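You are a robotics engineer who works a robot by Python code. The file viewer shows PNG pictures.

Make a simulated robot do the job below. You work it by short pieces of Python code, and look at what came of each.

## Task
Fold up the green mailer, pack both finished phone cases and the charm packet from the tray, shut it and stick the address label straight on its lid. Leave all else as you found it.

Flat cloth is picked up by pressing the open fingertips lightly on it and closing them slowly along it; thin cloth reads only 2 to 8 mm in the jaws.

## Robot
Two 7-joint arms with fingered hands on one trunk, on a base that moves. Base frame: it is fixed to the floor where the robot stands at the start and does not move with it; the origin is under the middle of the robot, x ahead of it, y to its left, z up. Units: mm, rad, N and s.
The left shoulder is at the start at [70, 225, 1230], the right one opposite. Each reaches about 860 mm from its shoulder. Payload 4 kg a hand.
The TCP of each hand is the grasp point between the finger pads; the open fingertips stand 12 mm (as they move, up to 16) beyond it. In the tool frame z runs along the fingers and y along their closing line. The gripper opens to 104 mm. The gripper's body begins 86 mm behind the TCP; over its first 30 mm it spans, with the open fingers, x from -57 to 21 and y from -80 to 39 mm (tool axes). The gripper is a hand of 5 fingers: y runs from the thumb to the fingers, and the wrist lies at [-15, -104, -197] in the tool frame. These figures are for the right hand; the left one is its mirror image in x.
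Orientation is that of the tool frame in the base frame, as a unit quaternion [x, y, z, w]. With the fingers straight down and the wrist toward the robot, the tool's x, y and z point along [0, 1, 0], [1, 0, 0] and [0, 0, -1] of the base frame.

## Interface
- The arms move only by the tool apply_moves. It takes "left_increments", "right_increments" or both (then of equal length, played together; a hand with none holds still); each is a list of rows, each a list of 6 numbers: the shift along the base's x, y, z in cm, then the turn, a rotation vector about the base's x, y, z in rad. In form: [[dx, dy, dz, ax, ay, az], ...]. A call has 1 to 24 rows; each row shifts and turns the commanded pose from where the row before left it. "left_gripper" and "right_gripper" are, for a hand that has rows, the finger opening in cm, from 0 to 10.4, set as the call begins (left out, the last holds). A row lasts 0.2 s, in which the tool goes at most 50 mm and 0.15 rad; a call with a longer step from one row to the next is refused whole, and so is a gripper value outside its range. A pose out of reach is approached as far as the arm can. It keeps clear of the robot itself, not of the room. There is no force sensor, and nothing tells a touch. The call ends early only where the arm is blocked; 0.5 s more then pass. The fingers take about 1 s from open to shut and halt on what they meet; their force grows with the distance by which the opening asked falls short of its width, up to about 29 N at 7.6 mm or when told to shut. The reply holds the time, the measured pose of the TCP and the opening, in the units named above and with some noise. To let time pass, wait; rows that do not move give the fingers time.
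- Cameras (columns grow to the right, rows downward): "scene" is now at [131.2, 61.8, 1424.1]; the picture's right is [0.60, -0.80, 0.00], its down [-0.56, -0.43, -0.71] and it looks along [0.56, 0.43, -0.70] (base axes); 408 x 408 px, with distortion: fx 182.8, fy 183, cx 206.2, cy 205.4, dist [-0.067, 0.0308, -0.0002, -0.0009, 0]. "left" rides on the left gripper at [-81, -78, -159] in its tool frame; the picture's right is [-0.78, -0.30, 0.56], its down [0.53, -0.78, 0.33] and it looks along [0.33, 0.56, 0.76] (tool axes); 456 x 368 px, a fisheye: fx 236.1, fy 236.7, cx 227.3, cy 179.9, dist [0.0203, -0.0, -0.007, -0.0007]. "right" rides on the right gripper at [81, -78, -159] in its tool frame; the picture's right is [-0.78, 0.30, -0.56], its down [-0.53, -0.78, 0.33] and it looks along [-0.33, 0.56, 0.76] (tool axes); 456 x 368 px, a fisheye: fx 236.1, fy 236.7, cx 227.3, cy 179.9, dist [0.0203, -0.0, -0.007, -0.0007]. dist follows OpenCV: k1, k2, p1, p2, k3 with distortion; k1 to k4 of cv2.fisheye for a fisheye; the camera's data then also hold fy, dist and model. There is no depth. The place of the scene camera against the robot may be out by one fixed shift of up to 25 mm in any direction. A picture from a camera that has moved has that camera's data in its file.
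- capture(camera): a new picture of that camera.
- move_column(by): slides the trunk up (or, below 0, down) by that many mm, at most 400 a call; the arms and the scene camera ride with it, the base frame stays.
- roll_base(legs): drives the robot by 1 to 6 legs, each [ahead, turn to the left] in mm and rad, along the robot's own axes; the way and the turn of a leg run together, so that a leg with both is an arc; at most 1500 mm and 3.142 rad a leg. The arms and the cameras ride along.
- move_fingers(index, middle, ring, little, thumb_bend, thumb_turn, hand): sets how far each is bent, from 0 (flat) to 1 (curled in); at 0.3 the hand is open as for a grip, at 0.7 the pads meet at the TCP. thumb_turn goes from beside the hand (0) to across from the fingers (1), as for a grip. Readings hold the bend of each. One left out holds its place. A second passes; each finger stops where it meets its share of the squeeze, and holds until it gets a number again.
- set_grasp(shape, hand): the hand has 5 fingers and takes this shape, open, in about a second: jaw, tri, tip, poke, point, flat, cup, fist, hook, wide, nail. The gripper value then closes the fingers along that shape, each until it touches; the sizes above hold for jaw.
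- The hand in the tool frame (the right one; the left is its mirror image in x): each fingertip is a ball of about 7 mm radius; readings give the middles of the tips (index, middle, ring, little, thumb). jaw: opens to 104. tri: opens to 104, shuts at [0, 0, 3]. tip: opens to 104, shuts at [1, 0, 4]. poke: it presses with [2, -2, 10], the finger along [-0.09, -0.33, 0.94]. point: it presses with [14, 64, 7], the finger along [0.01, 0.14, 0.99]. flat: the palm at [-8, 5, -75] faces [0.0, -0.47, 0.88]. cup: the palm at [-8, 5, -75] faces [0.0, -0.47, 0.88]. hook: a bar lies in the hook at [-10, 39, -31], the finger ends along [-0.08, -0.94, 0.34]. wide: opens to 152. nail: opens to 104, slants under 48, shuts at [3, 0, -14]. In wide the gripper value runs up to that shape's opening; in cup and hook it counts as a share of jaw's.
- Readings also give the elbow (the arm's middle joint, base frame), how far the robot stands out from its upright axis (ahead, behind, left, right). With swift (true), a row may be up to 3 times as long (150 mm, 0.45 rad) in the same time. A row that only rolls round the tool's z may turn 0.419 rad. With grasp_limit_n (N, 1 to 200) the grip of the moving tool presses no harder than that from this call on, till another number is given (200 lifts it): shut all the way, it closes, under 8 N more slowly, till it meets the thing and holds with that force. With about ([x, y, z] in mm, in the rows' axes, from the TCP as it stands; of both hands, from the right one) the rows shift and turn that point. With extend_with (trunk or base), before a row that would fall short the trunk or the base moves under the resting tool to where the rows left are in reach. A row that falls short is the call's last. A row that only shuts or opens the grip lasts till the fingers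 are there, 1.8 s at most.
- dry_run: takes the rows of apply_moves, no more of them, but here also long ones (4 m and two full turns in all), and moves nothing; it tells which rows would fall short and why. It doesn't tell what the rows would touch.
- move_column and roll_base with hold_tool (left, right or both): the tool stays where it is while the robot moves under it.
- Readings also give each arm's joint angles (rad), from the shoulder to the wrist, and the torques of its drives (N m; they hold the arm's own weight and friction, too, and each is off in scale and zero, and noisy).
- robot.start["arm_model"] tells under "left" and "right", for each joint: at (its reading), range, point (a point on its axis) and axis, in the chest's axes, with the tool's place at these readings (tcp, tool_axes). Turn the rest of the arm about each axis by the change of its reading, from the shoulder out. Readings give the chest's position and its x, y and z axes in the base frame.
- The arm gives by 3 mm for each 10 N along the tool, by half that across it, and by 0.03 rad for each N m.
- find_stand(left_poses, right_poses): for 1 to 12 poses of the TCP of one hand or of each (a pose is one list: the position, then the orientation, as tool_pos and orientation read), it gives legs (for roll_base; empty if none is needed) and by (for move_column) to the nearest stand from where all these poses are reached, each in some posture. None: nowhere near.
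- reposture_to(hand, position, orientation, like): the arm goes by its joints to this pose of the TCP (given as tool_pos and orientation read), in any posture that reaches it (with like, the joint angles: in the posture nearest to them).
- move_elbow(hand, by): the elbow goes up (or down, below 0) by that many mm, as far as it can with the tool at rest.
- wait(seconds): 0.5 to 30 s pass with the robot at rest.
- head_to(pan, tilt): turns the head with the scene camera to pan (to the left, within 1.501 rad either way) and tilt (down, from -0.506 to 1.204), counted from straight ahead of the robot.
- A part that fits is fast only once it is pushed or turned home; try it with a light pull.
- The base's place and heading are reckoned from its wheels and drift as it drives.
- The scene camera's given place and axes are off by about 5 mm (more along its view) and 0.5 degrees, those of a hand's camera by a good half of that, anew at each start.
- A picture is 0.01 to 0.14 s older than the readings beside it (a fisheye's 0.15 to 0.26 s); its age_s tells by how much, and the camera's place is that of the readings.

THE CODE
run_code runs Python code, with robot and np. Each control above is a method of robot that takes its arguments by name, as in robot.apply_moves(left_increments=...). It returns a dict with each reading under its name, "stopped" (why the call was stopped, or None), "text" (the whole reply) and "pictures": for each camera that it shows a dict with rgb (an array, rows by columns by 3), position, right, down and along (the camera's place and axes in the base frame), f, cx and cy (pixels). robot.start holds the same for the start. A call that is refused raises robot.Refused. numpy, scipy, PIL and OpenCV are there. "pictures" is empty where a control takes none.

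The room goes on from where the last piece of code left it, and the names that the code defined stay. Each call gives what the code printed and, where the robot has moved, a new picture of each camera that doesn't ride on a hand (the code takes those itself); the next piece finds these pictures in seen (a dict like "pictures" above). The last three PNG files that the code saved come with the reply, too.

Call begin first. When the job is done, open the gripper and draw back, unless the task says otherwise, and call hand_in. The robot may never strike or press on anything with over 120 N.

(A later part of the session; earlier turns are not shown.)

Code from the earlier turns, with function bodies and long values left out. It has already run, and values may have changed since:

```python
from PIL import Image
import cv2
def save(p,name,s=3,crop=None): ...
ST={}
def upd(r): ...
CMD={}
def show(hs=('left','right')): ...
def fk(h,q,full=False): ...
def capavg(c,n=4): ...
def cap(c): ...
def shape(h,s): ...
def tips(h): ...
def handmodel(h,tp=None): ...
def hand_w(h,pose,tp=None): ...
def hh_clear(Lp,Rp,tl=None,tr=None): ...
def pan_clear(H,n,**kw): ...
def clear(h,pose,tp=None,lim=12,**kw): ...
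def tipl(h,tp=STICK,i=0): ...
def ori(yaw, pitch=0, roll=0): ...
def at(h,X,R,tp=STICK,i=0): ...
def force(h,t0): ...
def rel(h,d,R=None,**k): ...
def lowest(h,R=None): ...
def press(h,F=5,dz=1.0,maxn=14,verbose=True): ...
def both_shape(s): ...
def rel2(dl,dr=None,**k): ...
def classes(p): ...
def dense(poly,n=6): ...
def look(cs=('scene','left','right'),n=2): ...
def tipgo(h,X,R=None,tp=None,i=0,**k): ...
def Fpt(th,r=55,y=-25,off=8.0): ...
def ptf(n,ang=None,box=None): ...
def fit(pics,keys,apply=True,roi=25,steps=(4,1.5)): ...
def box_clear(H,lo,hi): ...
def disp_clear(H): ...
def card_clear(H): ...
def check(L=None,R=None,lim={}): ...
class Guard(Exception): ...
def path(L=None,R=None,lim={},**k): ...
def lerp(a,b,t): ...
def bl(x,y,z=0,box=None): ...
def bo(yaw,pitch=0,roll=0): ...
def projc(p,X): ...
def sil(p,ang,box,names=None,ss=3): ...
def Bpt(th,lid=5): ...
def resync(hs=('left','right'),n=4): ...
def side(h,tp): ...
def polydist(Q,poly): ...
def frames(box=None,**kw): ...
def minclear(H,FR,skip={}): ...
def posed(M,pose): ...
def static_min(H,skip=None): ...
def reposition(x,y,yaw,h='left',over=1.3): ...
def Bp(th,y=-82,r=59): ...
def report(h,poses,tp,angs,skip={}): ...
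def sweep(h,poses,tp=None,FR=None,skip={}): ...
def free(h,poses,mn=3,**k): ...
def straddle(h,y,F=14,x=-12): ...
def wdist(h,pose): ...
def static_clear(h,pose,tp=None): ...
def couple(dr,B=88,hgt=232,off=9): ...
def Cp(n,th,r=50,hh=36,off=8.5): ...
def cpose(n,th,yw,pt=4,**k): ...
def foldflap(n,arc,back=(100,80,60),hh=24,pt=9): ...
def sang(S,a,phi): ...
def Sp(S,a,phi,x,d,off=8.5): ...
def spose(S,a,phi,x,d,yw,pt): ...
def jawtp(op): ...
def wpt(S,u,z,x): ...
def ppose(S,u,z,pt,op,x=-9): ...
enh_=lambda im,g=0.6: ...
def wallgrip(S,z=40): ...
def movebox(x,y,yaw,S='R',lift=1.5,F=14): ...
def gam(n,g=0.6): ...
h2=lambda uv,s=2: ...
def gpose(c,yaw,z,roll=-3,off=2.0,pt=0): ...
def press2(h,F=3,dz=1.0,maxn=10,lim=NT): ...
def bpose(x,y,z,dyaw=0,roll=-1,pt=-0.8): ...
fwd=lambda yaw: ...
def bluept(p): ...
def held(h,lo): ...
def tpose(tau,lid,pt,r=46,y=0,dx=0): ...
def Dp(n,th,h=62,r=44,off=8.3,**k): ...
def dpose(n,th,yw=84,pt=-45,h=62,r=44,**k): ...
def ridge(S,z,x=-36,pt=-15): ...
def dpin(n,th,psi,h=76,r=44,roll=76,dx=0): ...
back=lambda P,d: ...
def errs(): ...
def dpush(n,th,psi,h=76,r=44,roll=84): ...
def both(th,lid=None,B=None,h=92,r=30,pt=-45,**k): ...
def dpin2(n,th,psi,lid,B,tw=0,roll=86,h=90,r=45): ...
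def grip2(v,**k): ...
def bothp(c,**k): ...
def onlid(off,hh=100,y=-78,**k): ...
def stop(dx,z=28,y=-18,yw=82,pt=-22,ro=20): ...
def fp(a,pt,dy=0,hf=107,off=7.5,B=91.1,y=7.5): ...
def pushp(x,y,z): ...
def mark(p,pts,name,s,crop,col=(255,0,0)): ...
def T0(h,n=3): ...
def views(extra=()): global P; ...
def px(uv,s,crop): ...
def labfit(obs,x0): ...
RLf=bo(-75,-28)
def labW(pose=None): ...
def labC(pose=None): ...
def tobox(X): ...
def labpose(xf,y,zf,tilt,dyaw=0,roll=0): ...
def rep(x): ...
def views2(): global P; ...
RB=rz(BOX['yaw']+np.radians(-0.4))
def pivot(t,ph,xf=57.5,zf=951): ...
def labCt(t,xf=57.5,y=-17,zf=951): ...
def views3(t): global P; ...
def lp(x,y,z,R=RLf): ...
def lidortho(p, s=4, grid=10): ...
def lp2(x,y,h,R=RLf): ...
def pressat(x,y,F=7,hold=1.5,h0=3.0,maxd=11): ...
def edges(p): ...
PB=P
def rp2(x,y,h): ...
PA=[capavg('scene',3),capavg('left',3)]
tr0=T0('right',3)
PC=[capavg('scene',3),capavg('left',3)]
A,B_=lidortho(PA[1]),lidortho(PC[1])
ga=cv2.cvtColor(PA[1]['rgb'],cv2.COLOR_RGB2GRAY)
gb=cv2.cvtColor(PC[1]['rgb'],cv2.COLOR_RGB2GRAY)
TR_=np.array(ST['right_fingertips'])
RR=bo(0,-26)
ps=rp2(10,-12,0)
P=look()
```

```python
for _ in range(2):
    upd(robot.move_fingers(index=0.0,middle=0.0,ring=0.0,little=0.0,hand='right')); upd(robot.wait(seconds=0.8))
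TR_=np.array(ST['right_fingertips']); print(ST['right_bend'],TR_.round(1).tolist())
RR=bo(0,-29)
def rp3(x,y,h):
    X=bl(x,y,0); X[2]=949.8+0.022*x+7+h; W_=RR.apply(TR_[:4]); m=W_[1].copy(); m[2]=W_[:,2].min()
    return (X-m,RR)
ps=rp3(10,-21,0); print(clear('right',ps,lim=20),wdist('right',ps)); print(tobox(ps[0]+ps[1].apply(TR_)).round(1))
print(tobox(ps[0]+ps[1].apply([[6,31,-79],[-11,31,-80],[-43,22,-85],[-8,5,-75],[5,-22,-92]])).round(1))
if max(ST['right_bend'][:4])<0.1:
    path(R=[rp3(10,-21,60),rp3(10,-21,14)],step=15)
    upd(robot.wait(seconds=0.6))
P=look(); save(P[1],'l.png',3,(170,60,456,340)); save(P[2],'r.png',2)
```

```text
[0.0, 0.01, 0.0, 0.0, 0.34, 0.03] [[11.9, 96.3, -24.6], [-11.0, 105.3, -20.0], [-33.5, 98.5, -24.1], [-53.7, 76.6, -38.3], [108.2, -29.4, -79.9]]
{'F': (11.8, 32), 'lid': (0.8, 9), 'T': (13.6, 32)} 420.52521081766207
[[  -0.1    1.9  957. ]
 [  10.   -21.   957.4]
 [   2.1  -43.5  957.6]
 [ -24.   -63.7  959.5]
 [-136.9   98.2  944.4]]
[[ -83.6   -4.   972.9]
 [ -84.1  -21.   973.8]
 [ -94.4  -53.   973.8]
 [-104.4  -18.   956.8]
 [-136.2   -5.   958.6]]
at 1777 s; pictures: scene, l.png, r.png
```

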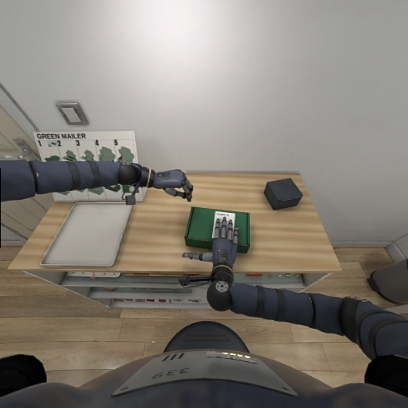

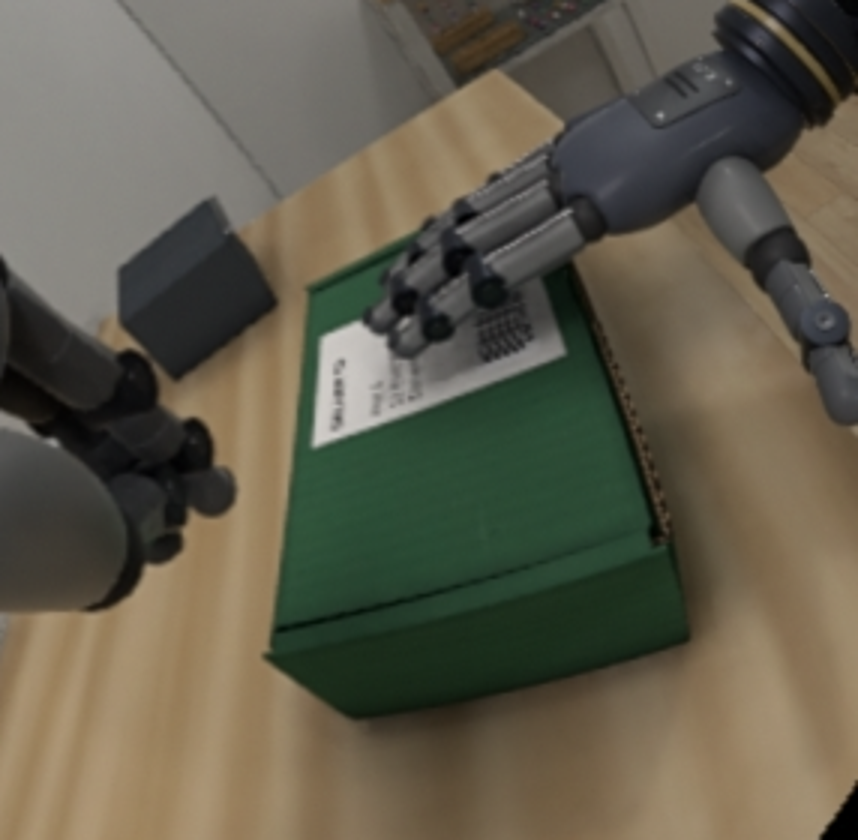

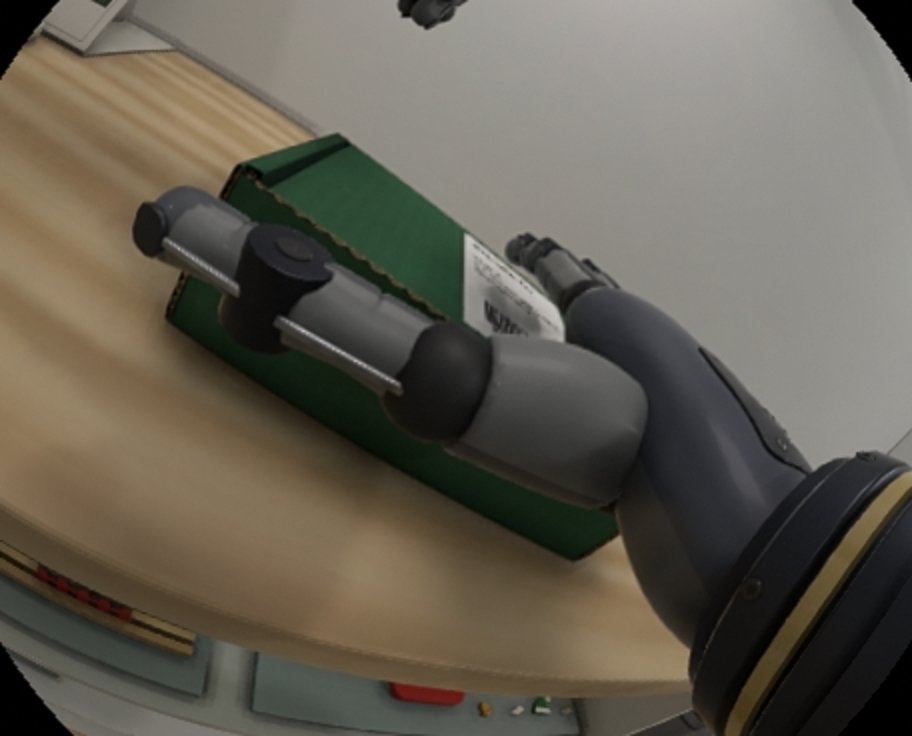

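```python
def force_at(h,t0,X):
    P_,O_,pts,axs=fk(h,ST[h+'_joint angles'],True); J=np.cross(axs,X-pts).T/1000
    dt=np.array(ST[h+'_joint torques'])-t0; w=np.array([1/.3,1/.3,1/.2,1/.2,1/.08,1/.08,1/.08])
    return -np.linalg.lstsq(J.T*w[:,None],dt*w,rcond=None)[0]
path(R=[rp3(10,-21,3)],step=4)
upd(robot.wait(seconds=0.6)); PA=[capavg('scene',3),capavg('left',3)]
tr0=T0('right',3)
for i in range(11):
    rel('right',[0,0,-0.8]); upd(robot.apply_moves(right_increments=[[0]*6])); f=force_at('right',tr0,tips('right')[1])
    print(round(CMD['right'][0][2],1),tobox(tips('right'))[:4,2].round(1),f.round(1))
    if f[2]>2.0: break
if f[2]>2.0:
    for i in range(7):
        rel('right',RB.apply([0,1.3,0])); upd(robot.apply_moves(right_increments=[[0]*6])); f=RB.inv().apply(force_at('right',tr0,tips('right')[1]))
        print(i,f.round(1),tobox(tips('right'))[1].round(1).tolist())
pm=cap('left')
rel('right',[0,0,18],step=3)
upd(robot.wait(seconds=0.6)); PC=[capavg('scene',3),capavg('left',3)]
ga=cv2.cvtColor(PA[1]['rgb'],cv2.COLOR_RGB2GRAY); gb=cv2.cvtColor(PC[1]['rgb'],cv2.COLOR_RGB2GRAY)
Image.fromarray(np.dstack([ga,gb,gb])).crop((220,100,420,320)).resize((800,880),Image.BICUBIC).save('d.png')
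Image.fromarray(lidortho(PC[1])).save('b.png')
```

```text
891.0 [960.  960.5 960.9 962.8] [ 2.2 -0.2 -0.3]
890.2 [960.  960.5 960.9 962.8] [ 0.4 -0.  -0. ]
889.4 [956.7 957.2 957.6 959.5] [-0.1 -0.   0.5]
888.6 [956.3 956.8 957.2 959.1] [-0.2 -0.1  0.2]
887.8 [955.5 956.  956.4 958.3] [0.1 0.  0.2]
887.0 [956.  958.3 956.8 958.6] [-1.1 -0.2  1. ]
886.2 [956.2 956.  954.9 958.6] [1.1 0.  1.4]
885.4 [956.2 955.2 960.3 958.9] [0.5 0.3 3.2]
0 [-0.6  0.   3. ] [11.2, -19.4, 955.9]
1 [ 1.3 -0.2  3.5] [11.7, -18.3, 956.9]
2 [0.9 0.1 1.8] [13.4, -15.7, 960.6]
3 [-0.7 -0.4  1.2] [13.2, -15.4, 963.0]
4 [0.9 0.1 3.3] [11.5, -14.8, 956.6]
5 [0.  0.5 2.3] [11.5, -12.9, 955.4]
6 [0.5 0.3 1.8] [11.4, -12.1, 957.4]
at 1800 s; pictures: scene, d.png, b.png
```

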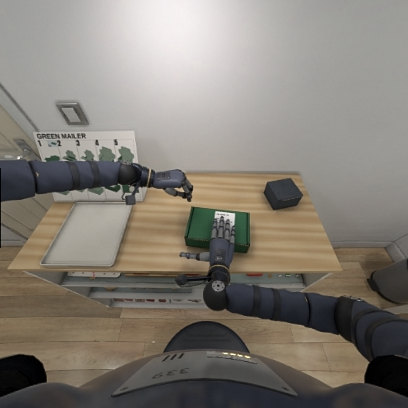

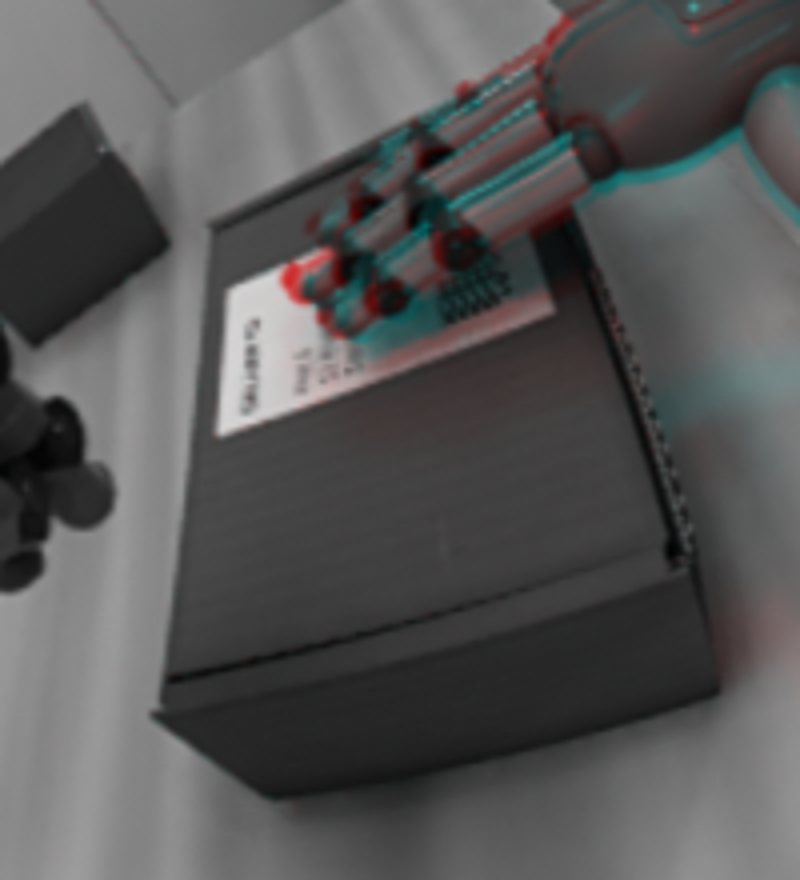

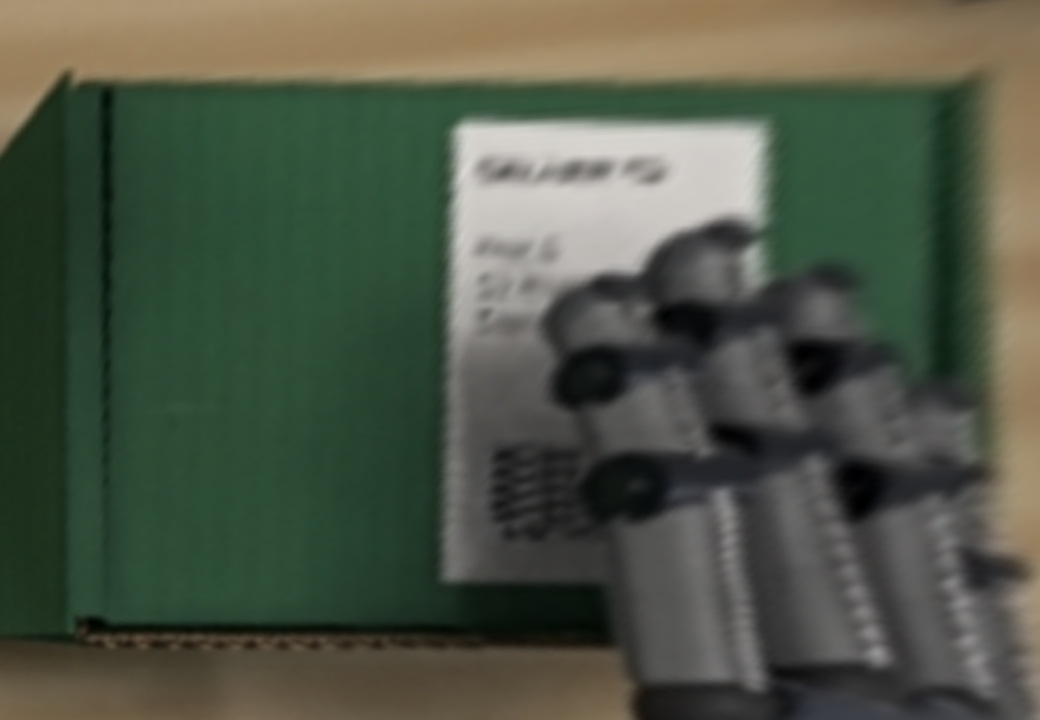

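```python
path(R=[rp3(10,-27,10),rp3(10,-27,2)],step=4)
upd(robot.wait(seconds=0.6)); PA=[capavg('scene',3),capavg('left',3)]
tr0=T0('right',3)
def fav(n=3):
    o=[]
    for _ in range(n):
        upd(robot.apply_moves(right_increments=[[0]*6])); o.append(RB.inv().apply(force_at('right',tr0,tips('right')[1])))
    return np.mean(o,0)
for i in range(11):
    rel('right',[0,0,-1.2]); f=fav(2)
    print(round(CMD['right'][0][2],1),tobox(tips('right'))[:4,2].round(1),f.round(1))
    if f[2]>5.0: break
for i in range(5):
    rel('right',RB.apply([0,3,0]),step=1.5); f=fav(2)
    print(i,f.round(1),tobox(tips('right'))[1].round(1).tolist())
pm=cap('left'); save(pm,'l.png',3,(170,60,456,340))
rel('right',[0,0,24],step=3)
upd(robot.wait(seconds=0.6)); PC=[capavg('scene',3),capavg('left',3)]
ga=cv2.cvtColor(PA[1]['rgb'],cv2.COLOR_RGB2GRAY); gb=cv2.cvtColor(PC[1]['rgb'],cv2.COLOR_RGB2GRAY)
Image.fromarray(np.dstack([ga,gb,gb])).crop((220,100,420,320)).resize((800,880),Image.BICUBIC).save('d.png')
Image.fromarray(lidortho(PC[1])).save('b.png')
```

```text
889.6 [958.8 958.4 959.  960.9] [0.  0.1 0. ]
888.4 [957.5 958.3 957.7 959.6] [-0.2  0.1 -0.1]
887.2 [956.3 956.7 956.  957.9] [ 0.6  0.  -0.1]
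886.0 [953.9 956.6 959.4 957.3] [-0.7  0.4  2.3]
884.8 [960.1 955.2 956.3 958.5] [-1.3  0.   3.6]
883.6 [954.9 955.2 956.5 957.3] [ 0.8 -0.4  4.7]
882.4 [955.  955.1 959.6 955.2] [0.3 0.3 5.3]
0 [ 0.  -0.3  5.1] [10.7, -24.5, 954.3]
1 [-1.9  0.1  4.1] [10.4, -18.2, 955.6]
2 [-0.   0.5  4.7] [13.1, -17.0, 960.1]
3 [ 0.9 -1.2  4.9] [11.0, -15.9, 956.3]
4 [ 0.5 -0.7  3.6] [11.9, -6.3, 955.7]
at 1829 s; pictures: scene, l.png, d.png, b.png
```

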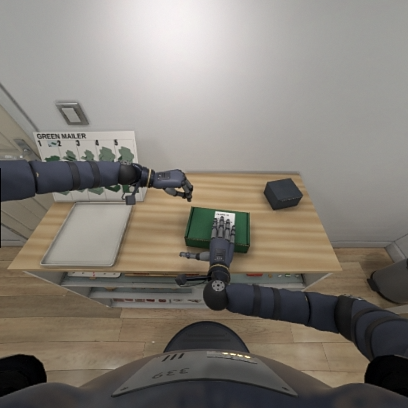

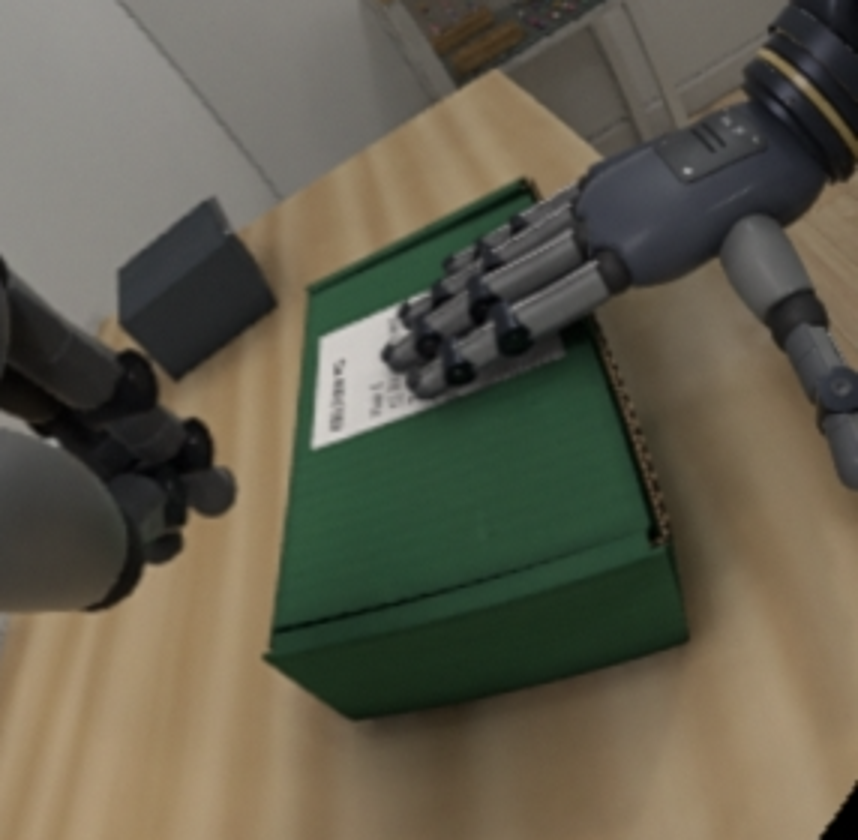

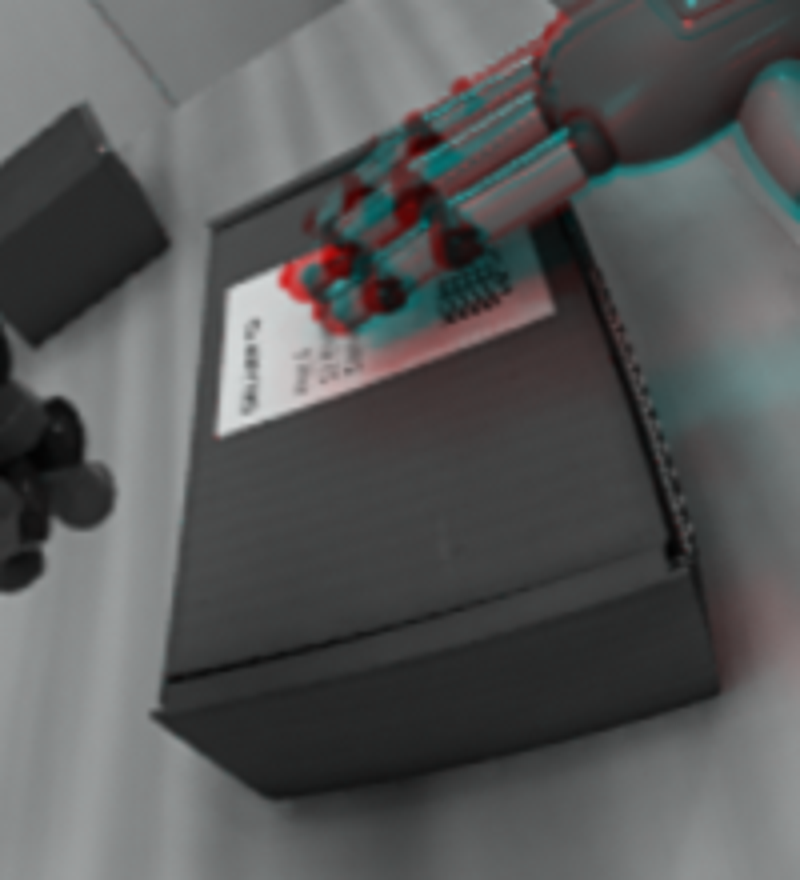

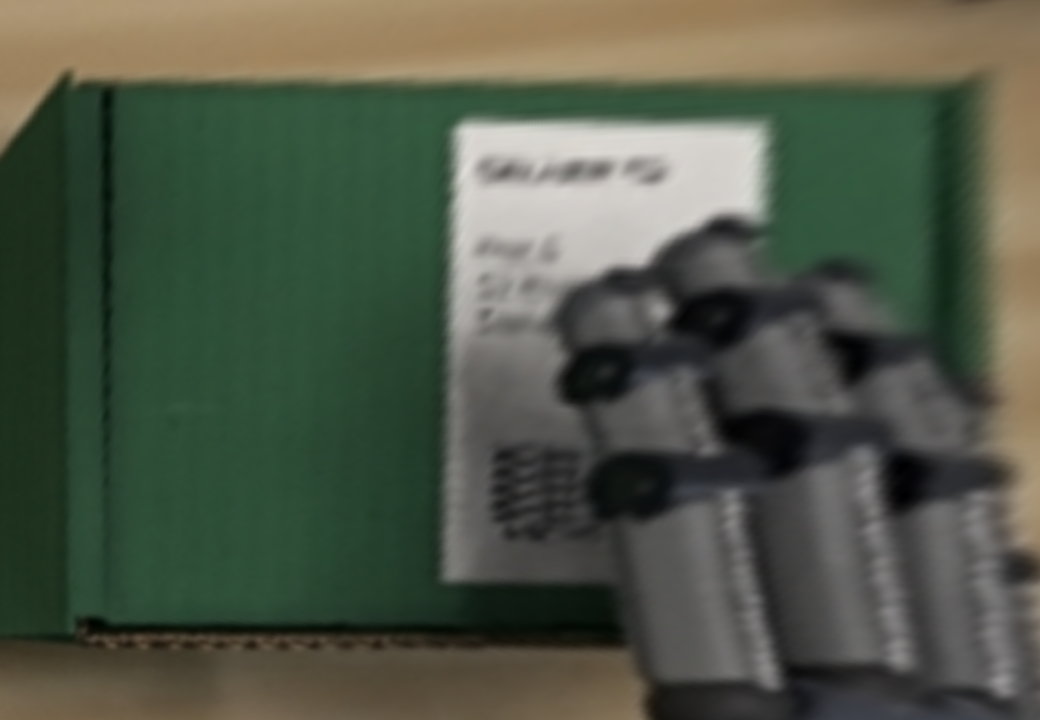

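```python
path(R=[(CMD['right'][0]+[-10,0,90],None)],step=20)
path(R=[(np.array([420,-240,1080.]),ori(25,-40))],step=25)
shape('right','jaw'); 
path(L=[(np.array([470,170,1085.]),ori(-45,-35))],step=25)
shape('left','jaw'); upd(robot.wait(seconds=1))
grip2(10.4,grasp_limit_n=200)
upd(robot.wait(seconds=20)); show()
P=[capavg('scene',4),capavg('left',4),capavg('right',4)]
save(P[0],'s.png',3,(0,90,408,330)); save(P[1],'l.png',2); save(P[2],'r.png',2)
```

```text
left pos [ 468.2  171.9 1086.9] err [-1.8  1.9  1.9] rerr [ 0.001 -0.    -0.006] open 98.7 q [0.724, 1.347, -1.216, 2.199, 0.035, -0.094, 1.129] elb [ 136.  537. 1279.]
right pos [ 422.1 -241.7 1079.8] err [ 2.1 -1.7 -0.2] rerr [ 0.    -0.005  0.002] open 96.2 q [0.417, 1.553, -1.232, 2.388, -1.042, -0.602, 2.154] elb [  86. -553. 1321.]
at 1864 s; pictures: scene, s.png, l.png, r.png
```

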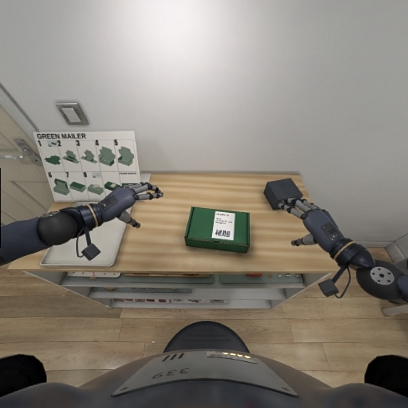

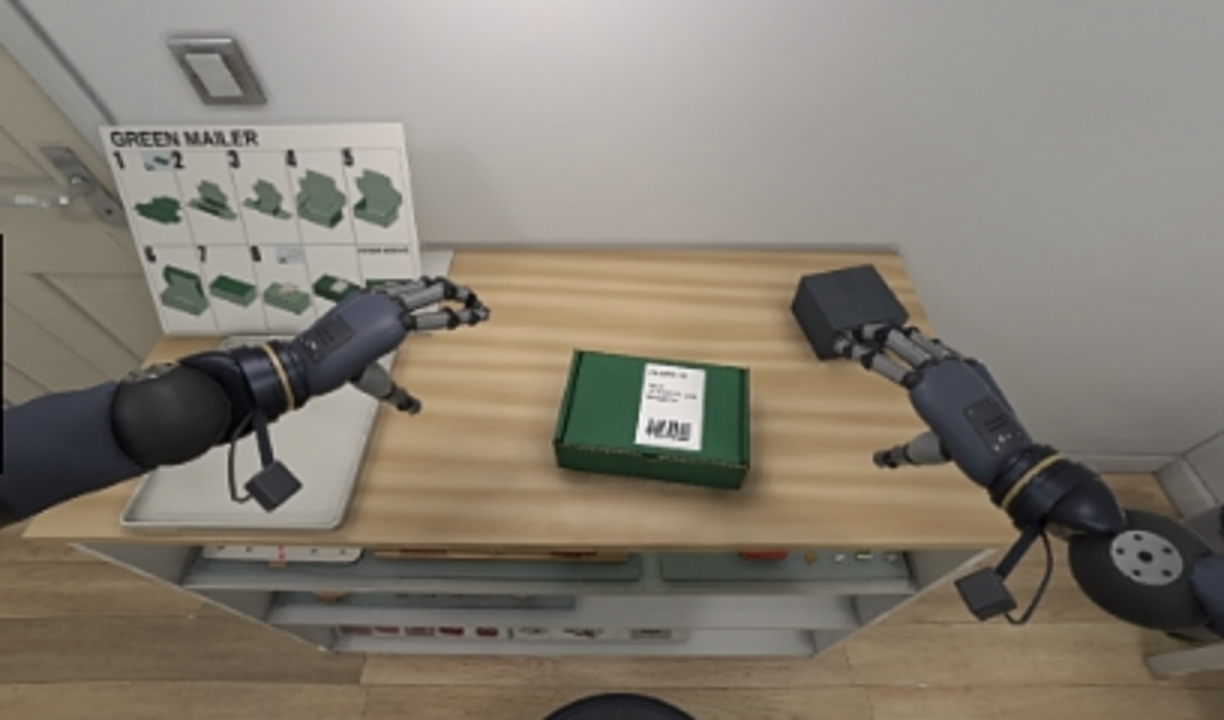

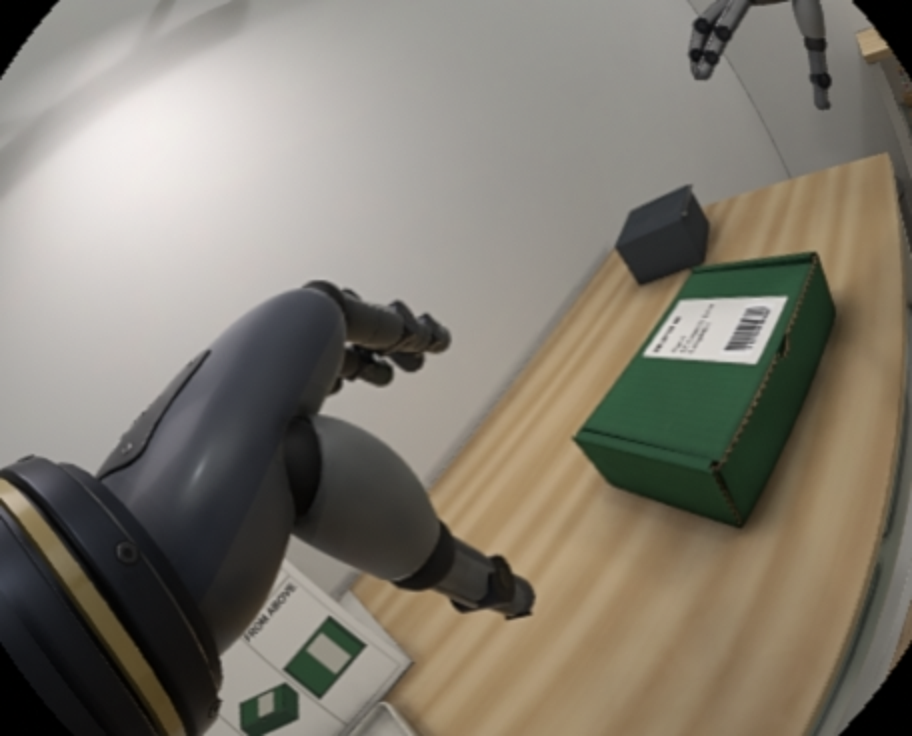

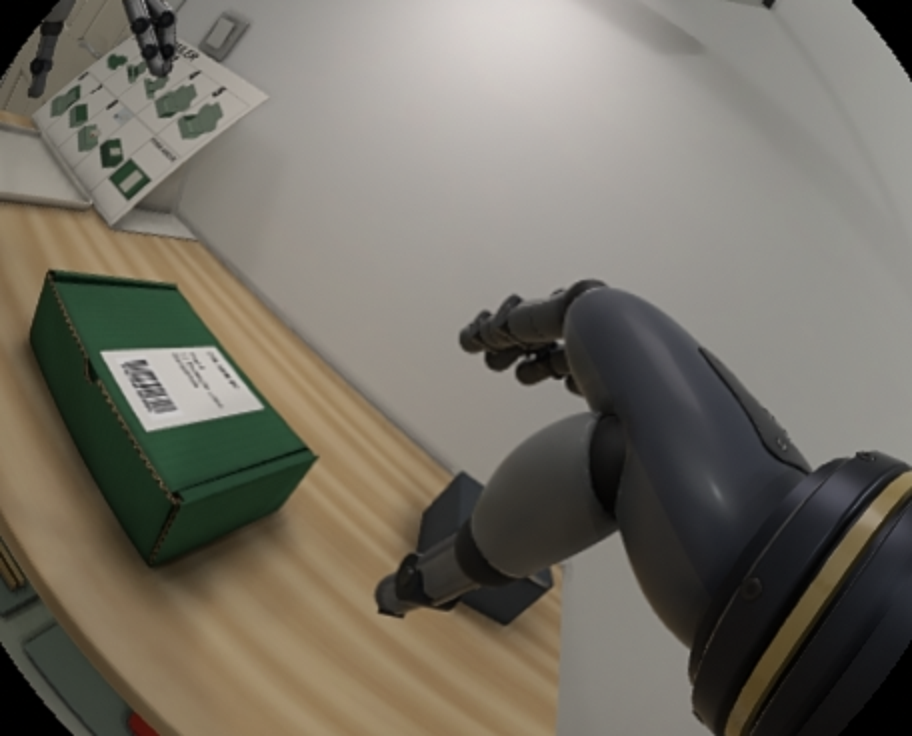

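```python
o=lidortho(PB[1]) if False else None
def line(im,rng_,sl,axis,sign):
    g=im.astype(float).mean(2); g=cv2.GaussianBlur(g,(0,0),1.5); pts=[]
    for k in rng_:
        v=g[sl,k] if axis==0 else g[k,sl]; d=sign*np.gradient(v); d=np.clip(d-0.4*d.max(),0,None); pts.append((k,sl.start+(d*np.arange(len(d))).sum()/d.sum()))
    pts=np.array(pts); c=np.polyfit(pts[:,0],pts[:,1],1); return round(float(np.degrees(np.arctan(c[0]))),2),round(float(np.polyval(c,600 if axis==0 else 350))/4,1)
free('left',[(bl(45,60,160),RLf)],step=25); upd(robot.wait(seconds=0.7))
im=lidortho(capavg('left',4)); Image.fromarray(im).save('l.png')
print('lid back',line(im,range(130,900,4),slice(70,108),0,-1),'lid front',line(im,range(130,900,4),slice(608,636),0,-1))
print('label far',line(im,range(470,740,4),slice(110,145),0,1),'label near',line(im,range(465,730,4),slice(570,605),0,-1))
Lf=(np.array([420,290,1150.]),ori(-15,-45)); Rf=(np.array([420,-290,1150.]),ori(15,-45))
print(wdist('left',Lf),wdist('right',Rf),check(L=[Lf],R=[Rf]))
path(L=[(CMD['left'][0]+[-10,30,50],None)],step=25)
path(L=[Lf],R=[Rf],step=25); upd(robot.wait(seconds=2)); show()
save(capavg('scene',4),'s.png',3,(0,90,408,330))
```

```text
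lid back (0.44, 22.2) lid front (0.35, 157.1)
label far (0.53, 32.5) label near (0.8, 146.7)
240.02705502980814 236.42118351681825 {('right', 'near'): (np.float64(-3.6), 0, 28, 28)}
Traceback (most recent call last):
  File "code229", line 14, in <module>
    path(L=[Lf],R=[Rf],step=25); upd(robot.wait(seconds=2)); show()
    ~~~~^^^^^^^^^^^^^^^^^^^^^^^
  File "code47", line 34, in path
    if w: raise Guard(str(w))
          ^^^^^^^^^^^^^^^^^^^
Guard: {('right', 'near'): (np.float64(-3.2), 0, 24, 24)}
at 1874 s; pictures: scene, l.png
```

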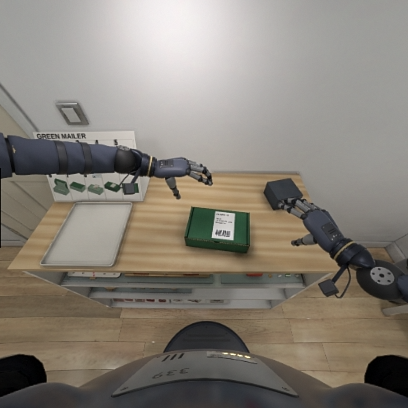

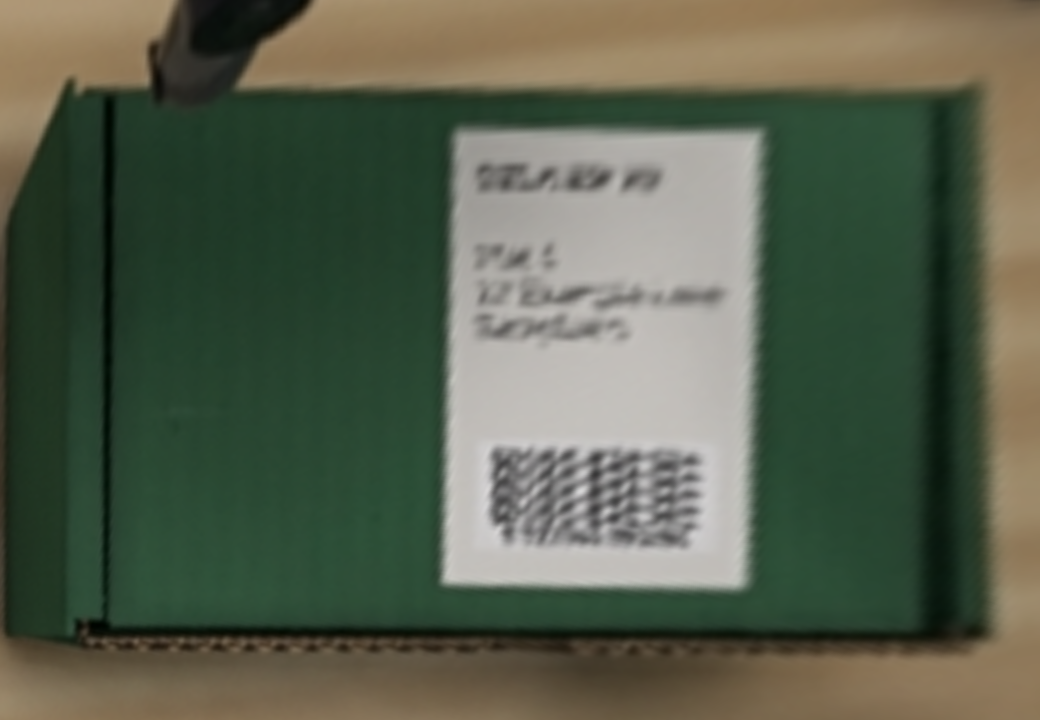

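```python
Lf=(np.array([450,260,1110.]),ori(-20,-50)); Rf=(np.array([440,-270,1110.]),ori(20,-50))
print(wdist('left',Lf),wdist('right',Rf),check(L=[Lf],R=[Rf]))
path(L=[Lf],R=[Rf],step=25); upd(robot.wait(seconds=3)); show()
save(capavg('scene',4),'s.png',3,(0,90,408,330))
```

```text
289.7077965869404 285.539936893876 {}
left pos [ 447.9  261.2 1113.5] err [-2.1  1.2  3.5] rerr [ 0.004 -0.004 -0.006] open 98.7 q [-0.614, 0.848, 0.19, 2.337, 0.045, -0.133, 0.744] elb [ -37.  472. 1157.]
right pos [ 441.4 -270.5 1109.2] err [ 1.4 -0.5 -0.8] rerr [0.001 0.002 0.003] open 96.2 q [0.401, 1.585, -1.236, 2.344, -1.257, -0.766, 2.377] elb [  79. -559. 1330.]
at 1884 s; pictures: scene, s.png
```

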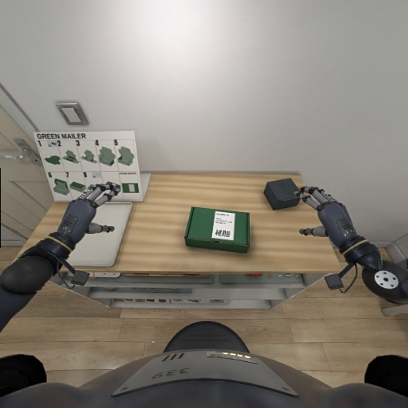

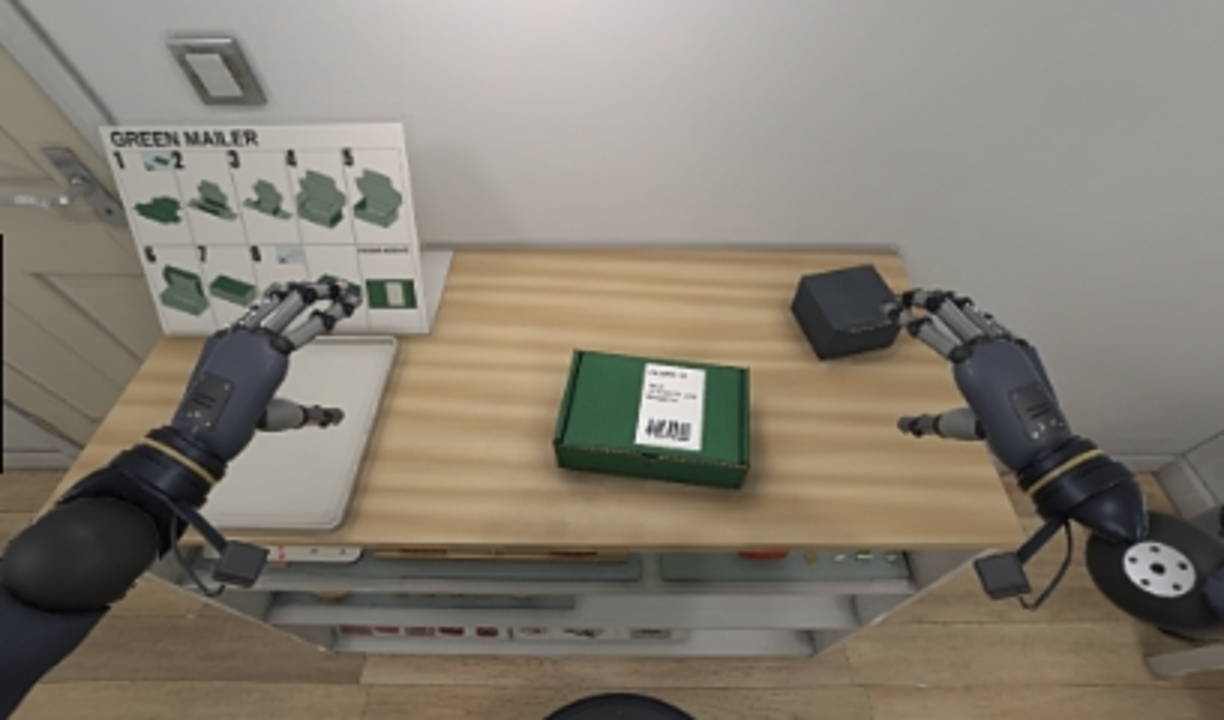

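Request:
hand_in()

```text
Handed in.
```

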